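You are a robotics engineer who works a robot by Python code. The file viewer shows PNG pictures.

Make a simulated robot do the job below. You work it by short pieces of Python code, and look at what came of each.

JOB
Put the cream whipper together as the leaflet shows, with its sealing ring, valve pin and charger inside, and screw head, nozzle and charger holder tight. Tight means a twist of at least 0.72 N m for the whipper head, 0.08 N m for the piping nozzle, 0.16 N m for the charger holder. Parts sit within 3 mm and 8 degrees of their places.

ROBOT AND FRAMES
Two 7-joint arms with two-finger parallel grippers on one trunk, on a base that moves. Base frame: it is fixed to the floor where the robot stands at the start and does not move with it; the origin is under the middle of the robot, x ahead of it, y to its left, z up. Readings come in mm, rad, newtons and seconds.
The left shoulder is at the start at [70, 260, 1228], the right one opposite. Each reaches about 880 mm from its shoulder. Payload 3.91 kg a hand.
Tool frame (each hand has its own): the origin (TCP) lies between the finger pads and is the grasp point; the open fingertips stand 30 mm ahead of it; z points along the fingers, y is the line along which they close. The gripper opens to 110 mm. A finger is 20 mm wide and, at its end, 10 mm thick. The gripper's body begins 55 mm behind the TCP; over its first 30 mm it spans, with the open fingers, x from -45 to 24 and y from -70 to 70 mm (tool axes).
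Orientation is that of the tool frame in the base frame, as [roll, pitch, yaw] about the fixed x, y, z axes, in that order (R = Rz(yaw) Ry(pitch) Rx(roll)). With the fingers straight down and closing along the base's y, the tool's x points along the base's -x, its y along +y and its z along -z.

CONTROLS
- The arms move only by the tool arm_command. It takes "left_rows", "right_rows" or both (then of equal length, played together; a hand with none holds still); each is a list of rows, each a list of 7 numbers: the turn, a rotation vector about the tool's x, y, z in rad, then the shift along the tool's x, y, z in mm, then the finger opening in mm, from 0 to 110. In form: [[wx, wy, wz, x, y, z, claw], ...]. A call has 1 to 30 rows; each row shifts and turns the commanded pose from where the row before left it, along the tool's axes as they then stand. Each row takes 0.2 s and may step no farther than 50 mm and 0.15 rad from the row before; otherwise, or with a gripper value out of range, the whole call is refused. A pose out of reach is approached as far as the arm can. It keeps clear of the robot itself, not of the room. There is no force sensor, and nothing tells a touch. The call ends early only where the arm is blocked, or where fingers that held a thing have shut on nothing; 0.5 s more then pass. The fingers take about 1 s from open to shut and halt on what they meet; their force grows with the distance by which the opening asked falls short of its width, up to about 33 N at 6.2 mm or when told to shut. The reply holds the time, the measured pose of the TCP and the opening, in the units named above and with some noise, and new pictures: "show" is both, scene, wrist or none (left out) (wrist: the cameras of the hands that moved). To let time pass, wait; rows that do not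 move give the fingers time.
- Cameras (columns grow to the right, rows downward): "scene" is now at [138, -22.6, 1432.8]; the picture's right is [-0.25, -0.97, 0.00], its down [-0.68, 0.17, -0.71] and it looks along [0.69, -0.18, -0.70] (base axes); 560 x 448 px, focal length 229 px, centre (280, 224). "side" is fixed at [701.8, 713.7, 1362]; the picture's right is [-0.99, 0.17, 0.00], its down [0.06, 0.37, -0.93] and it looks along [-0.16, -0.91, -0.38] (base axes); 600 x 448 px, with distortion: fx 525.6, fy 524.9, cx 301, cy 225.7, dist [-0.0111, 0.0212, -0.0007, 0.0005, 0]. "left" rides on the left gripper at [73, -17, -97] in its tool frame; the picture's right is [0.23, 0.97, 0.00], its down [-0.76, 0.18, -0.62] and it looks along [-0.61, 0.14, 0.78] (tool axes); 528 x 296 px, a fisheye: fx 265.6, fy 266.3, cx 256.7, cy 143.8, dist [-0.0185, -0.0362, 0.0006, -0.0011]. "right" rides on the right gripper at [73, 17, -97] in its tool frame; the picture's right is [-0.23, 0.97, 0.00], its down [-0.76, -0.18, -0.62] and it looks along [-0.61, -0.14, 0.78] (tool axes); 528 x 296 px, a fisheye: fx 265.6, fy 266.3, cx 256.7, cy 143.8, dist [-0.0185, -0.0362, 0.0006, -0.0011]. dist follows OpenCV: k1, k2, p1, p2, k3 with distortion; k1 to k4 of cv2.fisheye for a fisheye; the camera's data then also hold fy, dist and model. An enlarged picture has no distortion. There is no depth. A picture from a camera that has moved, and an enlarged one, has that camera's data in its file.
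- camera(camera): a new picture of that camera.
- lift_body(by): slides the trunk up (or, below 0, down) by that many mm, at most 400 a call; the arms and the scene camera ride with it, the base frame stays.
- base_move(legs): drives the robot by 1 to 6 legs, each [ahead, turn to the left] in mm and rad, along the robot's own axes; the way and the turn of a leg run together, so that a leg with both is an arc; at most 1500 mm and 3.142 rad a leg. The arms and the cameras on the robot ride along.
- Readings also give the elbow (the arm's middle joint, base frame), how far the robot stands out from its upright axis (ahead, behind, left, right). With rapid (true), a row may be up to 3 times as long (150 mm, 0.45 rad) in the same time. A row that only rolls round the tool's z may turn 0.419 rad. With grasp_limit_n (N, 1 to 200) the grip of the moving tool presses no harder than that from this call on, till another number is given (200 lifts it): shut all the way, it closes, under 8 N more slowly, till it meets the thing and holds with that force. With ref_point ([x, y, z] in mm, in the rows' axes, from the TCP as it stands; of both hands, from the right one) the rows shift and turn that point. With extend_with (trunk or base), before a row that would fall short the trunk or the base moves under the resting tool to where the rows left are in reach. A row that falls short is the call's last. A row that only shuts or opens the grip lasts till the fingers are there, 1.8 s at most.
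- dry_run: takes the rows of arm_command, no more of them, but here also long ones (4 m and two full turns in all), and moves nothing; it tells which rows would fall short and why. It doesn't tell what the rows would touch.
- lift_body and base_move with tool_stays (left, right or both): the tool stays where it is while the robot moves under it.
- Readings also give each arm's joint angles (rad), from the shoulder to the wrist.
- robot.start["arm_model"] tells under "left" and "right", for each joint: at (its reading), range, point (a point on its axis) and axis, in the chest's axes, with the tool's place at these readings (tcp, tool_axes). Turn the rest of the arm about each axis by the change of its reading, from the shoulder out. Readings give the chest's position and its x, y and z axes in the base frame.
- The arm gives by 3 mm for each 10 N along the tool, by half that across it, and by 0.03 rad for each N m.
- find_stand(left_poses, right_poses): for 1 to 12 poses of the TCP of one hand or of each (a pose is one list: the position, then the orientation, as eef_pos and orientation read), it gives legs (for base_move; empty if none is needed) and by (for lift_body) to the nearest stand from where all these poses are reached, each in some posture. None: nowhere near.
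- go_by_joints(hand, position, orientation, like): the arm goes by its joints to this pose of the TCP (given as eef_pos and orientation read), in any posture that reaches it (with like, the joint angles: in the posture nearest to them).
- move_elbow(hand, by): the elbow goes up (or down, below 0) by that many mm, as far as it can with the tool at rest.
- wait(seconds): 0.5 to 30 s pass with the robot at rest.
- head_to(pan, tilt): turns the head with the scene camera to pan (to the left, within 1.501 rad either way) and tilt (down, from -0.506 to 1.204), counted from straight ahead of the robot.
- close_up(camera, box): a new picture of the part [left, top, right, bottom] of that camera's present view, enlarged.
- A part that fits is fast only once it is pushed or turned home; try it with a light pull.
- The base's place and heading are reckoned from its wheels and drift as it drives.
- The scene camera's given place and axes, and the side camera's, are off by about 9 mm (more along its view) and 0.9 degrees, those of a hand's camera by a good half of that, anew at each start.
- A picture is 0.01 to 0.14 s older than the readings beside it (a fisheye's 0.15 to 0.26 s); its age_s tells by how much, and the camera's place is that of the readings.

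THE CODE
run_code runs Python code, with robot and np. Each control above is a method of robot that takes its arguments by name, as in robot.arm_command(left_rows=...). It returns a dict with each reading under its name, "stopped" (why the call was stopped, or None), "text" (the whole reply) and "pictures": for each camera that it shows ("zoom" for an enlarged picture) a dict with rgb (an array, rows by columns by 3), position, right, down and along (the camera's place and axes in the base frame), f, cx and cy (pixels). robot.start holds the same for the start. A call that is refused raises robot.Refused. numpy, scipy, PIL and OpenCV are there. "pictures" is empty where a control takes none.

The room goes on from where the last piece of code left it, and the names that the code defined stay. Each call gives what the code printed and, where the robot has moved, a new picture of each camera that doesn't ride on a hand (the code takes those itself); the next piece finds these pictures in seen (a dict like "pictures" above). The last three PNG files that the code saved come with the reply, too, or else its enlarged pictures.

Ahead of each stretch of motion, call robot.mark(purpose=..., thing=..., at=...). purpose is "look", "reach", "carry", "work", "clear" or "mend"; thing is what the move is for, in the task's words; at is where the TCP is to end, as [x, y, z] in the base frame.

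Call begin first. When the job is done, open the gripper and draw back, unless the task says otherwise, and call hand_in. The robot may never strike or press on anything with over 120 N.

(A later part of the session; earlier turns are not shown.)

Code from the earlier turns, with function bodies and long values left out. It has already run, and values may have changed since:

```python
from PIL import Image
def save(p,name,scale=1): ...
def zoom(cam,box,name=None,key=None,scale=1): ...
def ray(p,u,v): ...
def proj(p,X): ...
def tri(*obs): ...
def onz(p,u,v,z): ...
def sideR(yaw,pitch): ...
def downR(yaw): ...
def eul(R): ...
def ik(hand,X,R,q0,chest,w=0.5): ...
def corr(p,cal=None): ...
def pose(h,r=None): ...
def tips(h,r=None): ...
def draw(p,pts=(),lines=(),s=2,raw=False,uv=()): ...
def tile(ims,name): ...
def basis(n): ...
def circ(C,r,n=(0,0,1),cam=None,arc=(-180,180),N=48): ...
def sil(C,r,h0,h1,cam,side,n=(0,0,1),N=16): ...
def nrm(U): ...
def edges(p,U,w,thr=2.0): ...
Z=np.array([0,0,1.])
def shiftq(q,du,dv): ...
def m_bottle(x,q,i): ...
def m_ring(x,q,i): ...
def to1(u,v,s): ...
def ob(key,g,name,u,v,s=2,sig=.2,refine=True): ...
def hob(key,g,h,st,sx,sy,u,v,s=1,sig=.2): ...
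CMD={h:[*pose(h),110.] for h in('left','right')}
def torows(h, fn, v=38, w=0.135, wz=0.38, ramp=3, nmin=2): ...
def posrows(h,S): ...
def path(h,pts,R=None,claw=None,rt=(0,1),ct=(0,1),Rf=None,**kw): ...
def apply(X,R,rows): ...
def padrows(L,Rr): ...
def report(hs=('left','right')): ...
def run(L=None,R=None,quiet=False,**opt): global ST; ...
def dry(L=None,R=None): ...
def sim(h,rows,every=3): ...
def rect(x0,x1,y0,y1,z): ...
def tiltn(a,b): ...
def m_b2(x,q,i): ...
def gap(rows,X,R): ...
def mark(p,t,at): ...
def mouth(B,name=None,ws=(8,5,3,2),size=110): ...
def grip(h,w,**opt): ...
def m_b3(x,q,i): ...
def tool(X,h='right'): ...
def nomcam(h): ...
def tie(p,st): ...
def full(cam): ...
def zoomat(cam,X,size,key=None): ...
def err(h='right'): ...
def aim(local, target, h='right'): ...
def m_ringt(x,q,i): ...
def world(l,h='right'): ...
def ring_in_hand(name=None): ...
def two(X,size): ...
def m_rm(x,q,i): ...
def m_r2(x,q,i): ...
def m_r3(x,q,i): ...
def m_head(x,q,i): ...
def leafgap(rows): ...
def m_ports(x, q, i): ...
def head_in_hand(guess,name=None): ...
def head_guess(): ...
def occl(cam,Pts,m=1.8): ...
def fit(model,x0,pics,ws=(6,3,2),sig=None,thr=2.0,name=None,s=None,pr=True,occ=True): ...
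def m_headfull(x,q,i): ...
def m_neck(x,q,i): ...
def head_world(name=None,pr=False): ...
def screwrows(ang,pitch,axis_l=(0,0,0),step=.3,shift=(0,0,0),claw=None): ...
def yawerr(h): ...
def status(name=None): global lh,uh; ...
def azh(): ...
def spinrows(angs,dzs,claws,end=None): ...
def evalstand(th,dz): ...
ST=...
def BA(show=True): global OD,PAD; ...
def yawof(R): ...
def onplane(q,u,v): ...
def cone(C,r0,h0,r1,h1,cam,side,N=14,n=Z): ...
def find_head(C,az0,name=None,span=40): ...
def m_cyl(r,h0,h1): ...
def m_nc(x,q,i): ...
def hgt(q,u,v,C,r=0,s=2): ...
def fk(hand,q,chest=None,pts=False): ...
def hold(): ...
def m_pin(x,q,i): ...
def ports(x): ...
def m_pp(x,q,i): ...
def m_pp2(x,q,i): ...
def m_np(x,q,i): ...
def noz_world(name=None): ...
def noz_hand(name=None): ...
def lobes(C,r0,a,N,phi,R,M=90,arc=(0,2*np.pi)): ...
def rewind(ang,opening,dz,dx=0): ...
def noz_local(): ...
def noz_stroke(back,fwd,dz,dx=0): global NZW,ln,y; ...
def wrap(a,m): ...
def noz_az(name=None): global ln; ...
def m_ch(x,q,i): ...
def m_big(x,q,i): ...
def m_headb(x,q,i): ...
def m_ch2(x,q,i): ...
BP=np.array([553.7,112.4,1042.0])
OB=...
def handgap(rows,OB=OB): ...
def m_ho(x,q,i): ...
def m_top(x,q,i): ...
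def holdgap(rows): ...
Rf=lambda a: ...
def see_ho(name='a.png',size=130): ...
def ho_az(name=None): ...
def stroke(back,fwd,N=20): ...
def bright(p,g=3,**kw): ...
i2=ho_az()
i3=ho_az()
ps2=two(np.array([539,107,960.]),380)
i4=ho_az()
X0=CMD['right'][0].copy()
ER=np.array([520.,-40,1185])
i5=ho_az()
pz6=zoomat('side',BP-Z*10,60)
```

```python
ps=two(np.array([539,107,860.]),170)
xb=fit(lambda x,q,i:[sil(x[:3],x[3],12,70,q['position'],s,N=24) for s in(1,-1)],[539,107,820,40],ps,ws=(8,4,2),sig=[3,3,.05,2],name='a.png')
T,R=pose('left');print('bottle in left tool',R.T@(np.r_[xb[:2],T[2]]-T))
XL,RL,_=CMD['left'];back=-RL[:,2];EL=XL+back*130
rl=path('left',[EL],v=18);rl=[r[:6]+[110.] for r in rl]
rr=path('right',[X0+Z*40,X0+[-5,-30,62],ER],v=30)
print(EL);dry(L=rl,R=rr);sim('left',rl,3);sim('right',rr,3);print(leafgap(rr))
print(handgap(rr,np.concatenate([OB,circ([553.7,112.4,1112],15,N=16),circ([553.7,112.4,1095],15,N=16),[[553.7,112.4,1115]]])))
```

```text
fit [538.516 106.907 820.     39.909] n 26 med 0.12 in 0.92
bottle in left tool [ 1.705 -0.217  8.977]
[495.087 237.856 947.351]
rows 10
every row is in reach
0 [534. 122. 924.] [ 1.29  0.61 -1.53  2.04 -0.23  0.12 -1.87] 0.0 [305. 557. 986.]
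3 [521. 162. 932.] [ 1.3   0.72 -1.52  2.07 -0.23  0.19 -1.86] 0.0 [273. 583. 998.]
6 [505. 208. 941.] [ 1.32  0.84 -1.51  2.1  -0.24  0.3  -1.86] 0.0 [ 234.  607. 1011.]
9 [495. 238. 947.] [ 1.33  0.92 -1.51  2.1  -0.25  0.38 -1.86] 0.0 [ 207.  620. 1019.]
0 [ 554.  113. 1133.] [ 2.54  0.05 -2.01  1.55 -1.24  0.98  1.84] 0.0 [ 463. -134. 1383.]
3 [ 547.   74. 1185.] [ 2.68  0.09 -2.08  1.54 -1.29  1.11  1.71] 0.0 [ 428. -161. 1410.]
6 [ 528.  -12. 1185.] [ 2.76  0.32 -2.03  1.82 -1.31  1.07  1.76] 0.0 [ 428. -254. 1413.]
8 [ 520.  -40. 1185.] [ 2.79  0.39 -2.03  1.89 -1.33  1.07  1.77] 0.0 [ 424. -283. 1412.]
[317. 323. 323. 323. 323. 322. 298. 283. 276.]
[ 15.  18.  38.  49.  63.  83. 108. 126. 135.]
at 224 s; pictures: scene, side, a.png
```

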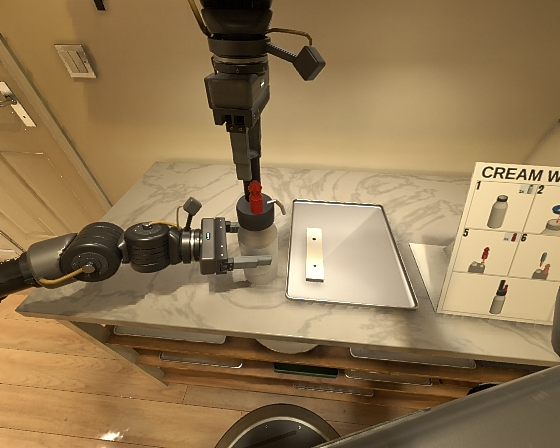

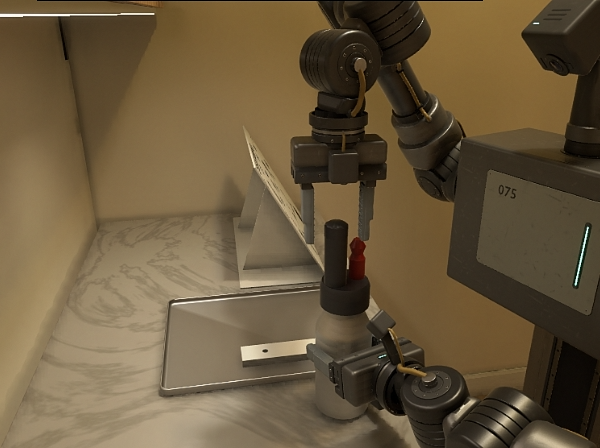

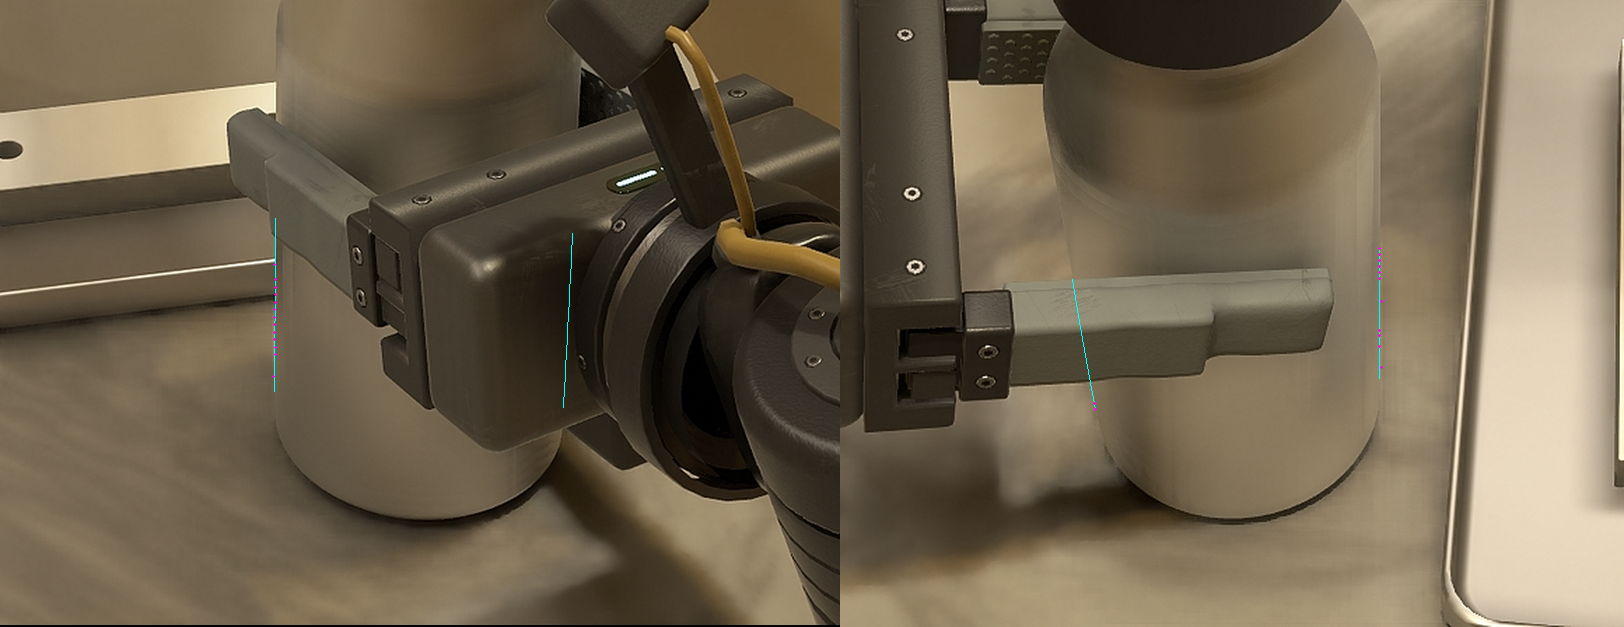

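```python
mark('clear','charger holder',ER)
run(R=rr,L=[[0.]*6+[110.] for _ in rr])
if ST['left_gripper_width']>105 and not ST['stopped']:
    mark('clear','cream whipper',EL)
    run(L=rl)
ps=two(np.array([539,107,965.]),400);tile([draw(p,s=1.5) for p in ps],'a.png')
ps=two(np.array([539,107,1050.]),170);tile([bright(p,1.6,s=1.5) for p in ps],'b.png')
z=robot.close_up(camera='scene',box=[430,160,560,325])['pictures']['zoom'];Image.fromarray(z['rgb'].astype(np.uint8)).resize((z['rgb'].shape[1]*2,z['rgb'].shape[0]*2),Image.LANCZOS).save('c.png')
```

```text
left [535.2 115.  922.8] err [-0.704 -1.958  0.305] roterr(mrad) [ 2.2  3.9 -2.3] w 109.8 q [1.288, 0.59, -1.532, 2.033, -0.23, 0.103, -1.868] elbow [311.5, 553.4, 984.5]
right [ 520.1  -42.2 1182.8] err [ 0.1 -2.2 -2.2] roterr(mrad) [ 5.  -0.8  4.9] w 59.9 q [2.822, 0.389, -2.075, 1.918, -1.253, 1.077, 1.794] elbow [416.2, -283.5, 1418.1]
t 226.2 chest [100.1, 0.4, 1077.6] stopped None
left [494.1 237.  948.6] err [-0.987 -0.856  1.249] roterr(mrad) [ 2.3  3.8 -1.3] w 109.8 q [1.337, 0.925, -1.508, 2.103, -0.255, 0.375, -1.857] elbow [204.5, 619.9, 1021.3]
t 228.7 chest [99.9, 0.3, 1077.5] stopped None
at 229 s; pictures: scene, side, a.png, b.png, c.png
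```

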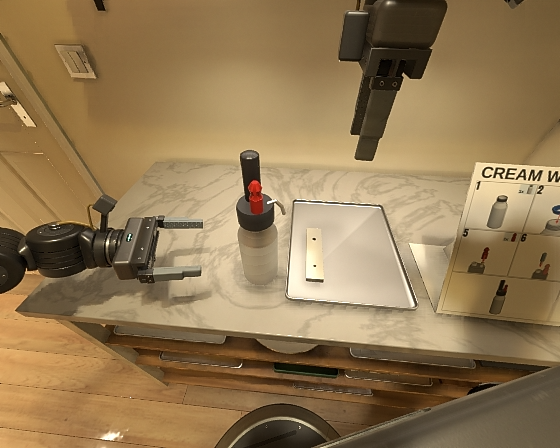

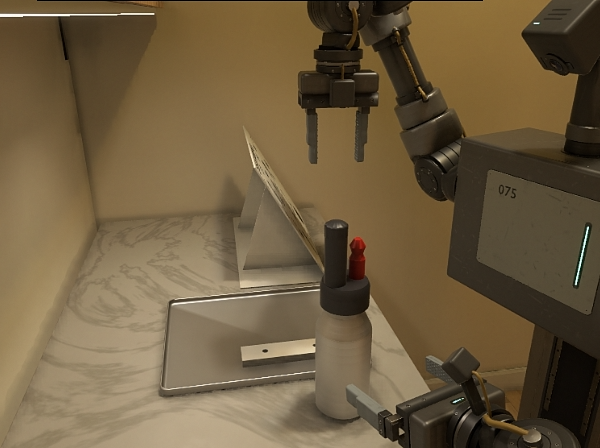

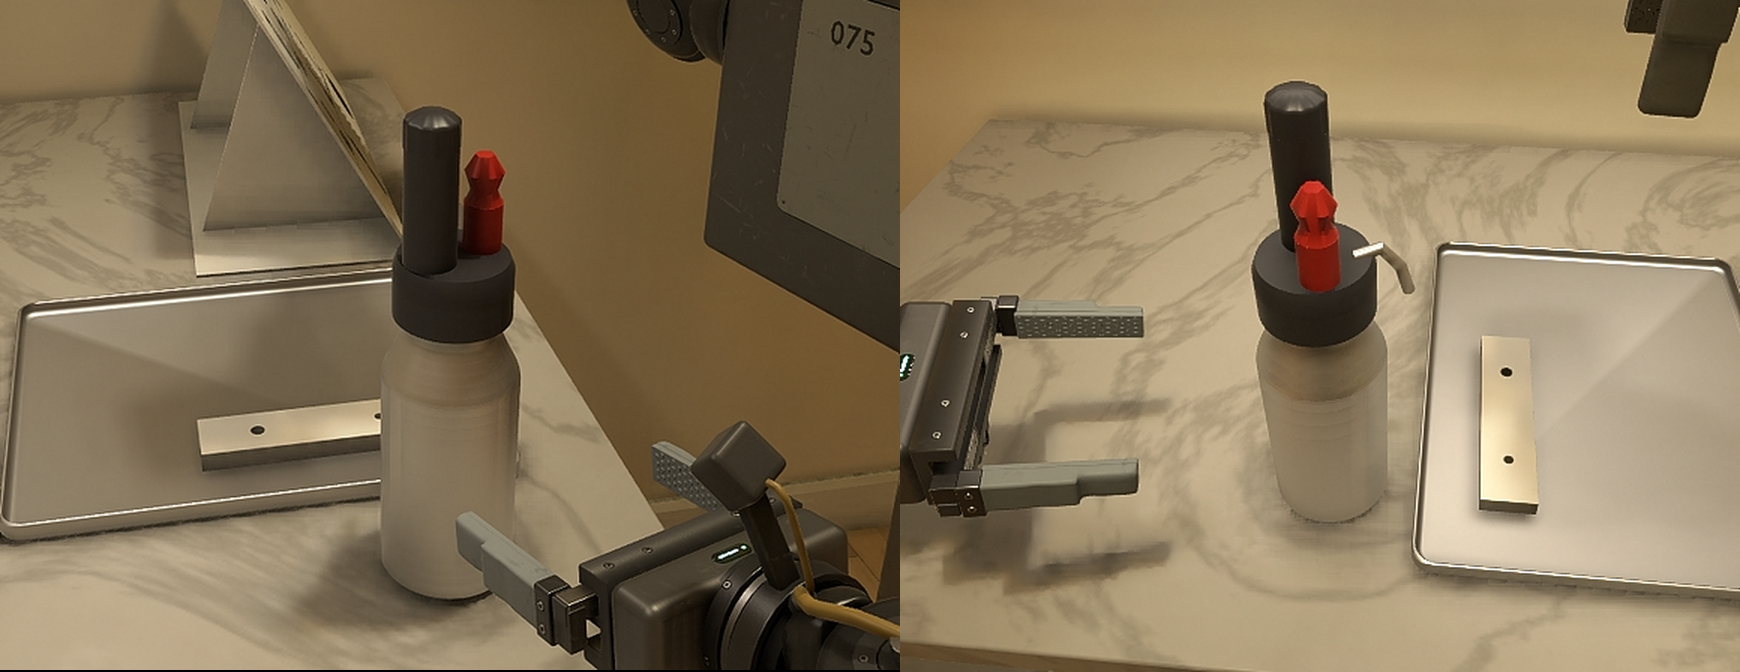

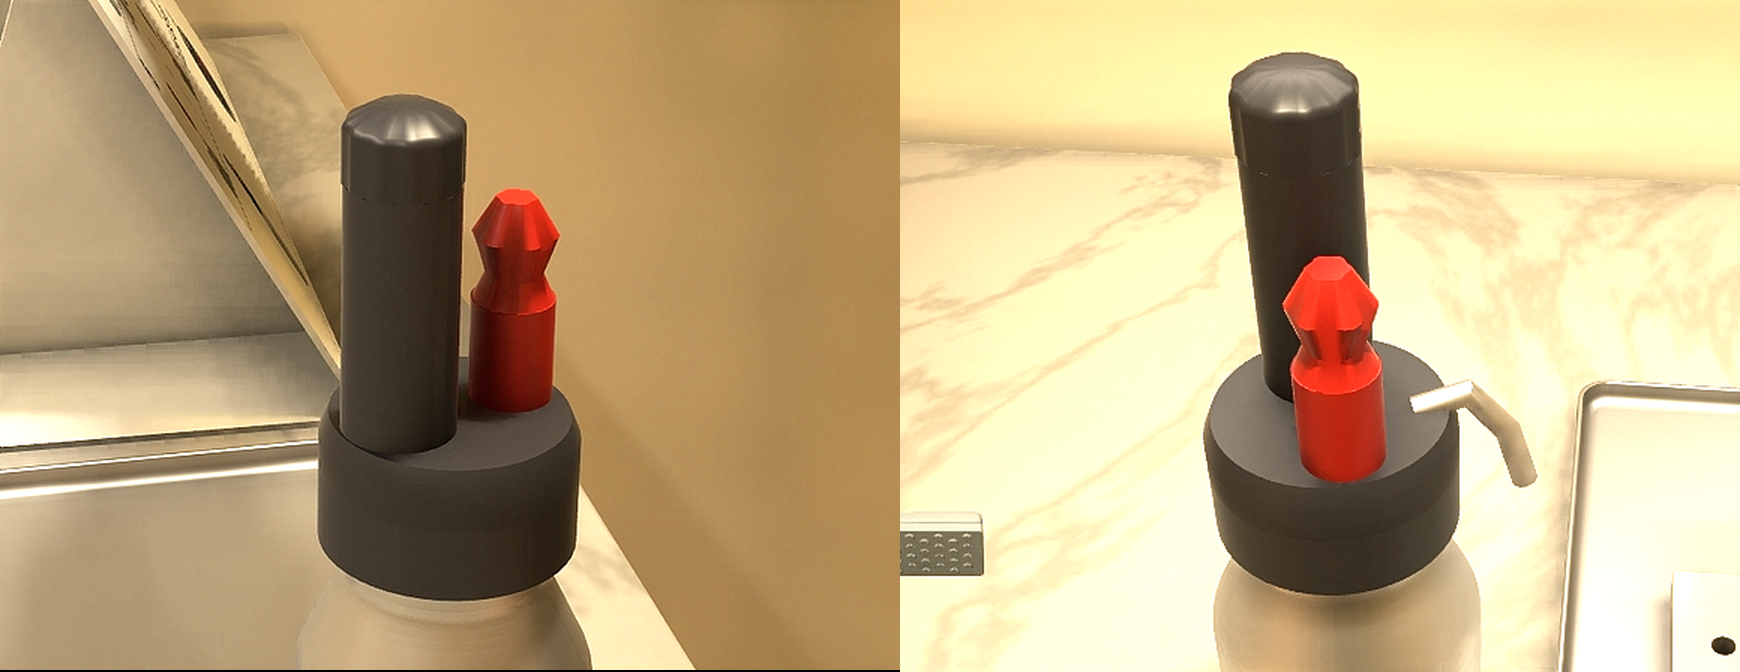

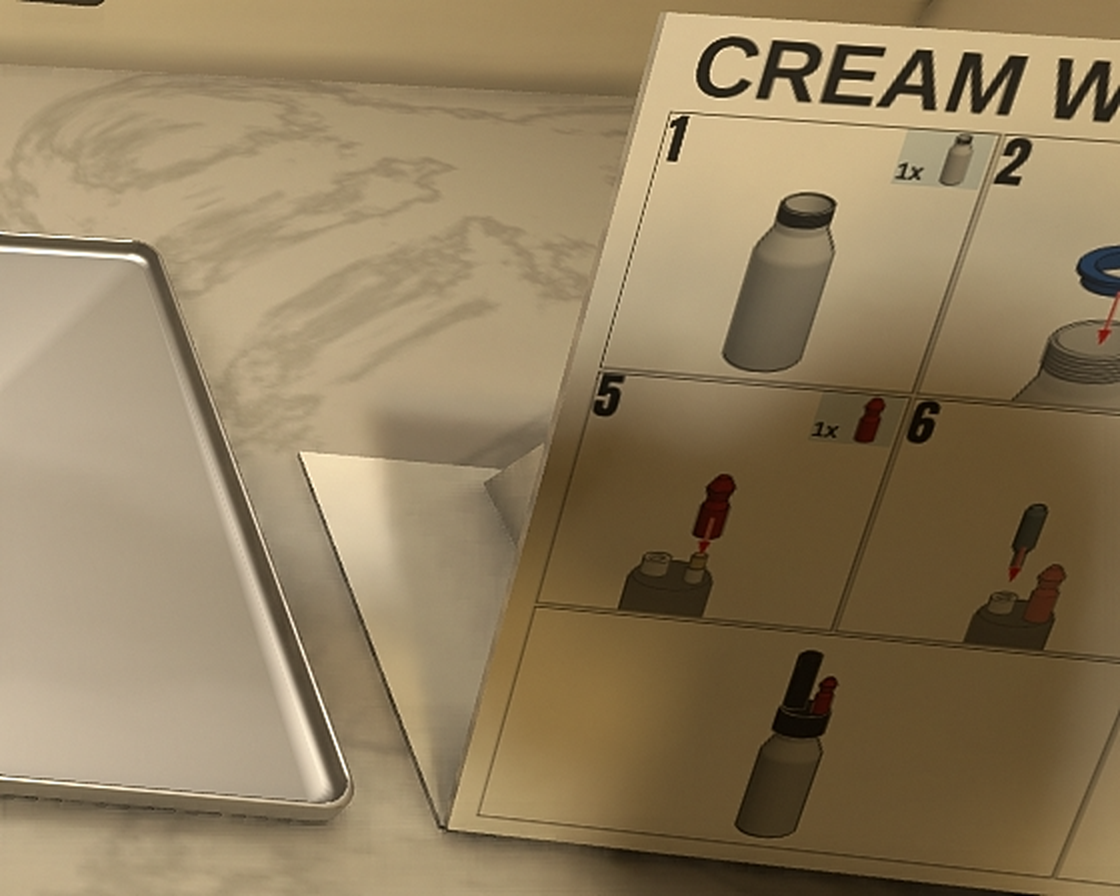

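Request:
hand_in()

```text
Handed in.
```

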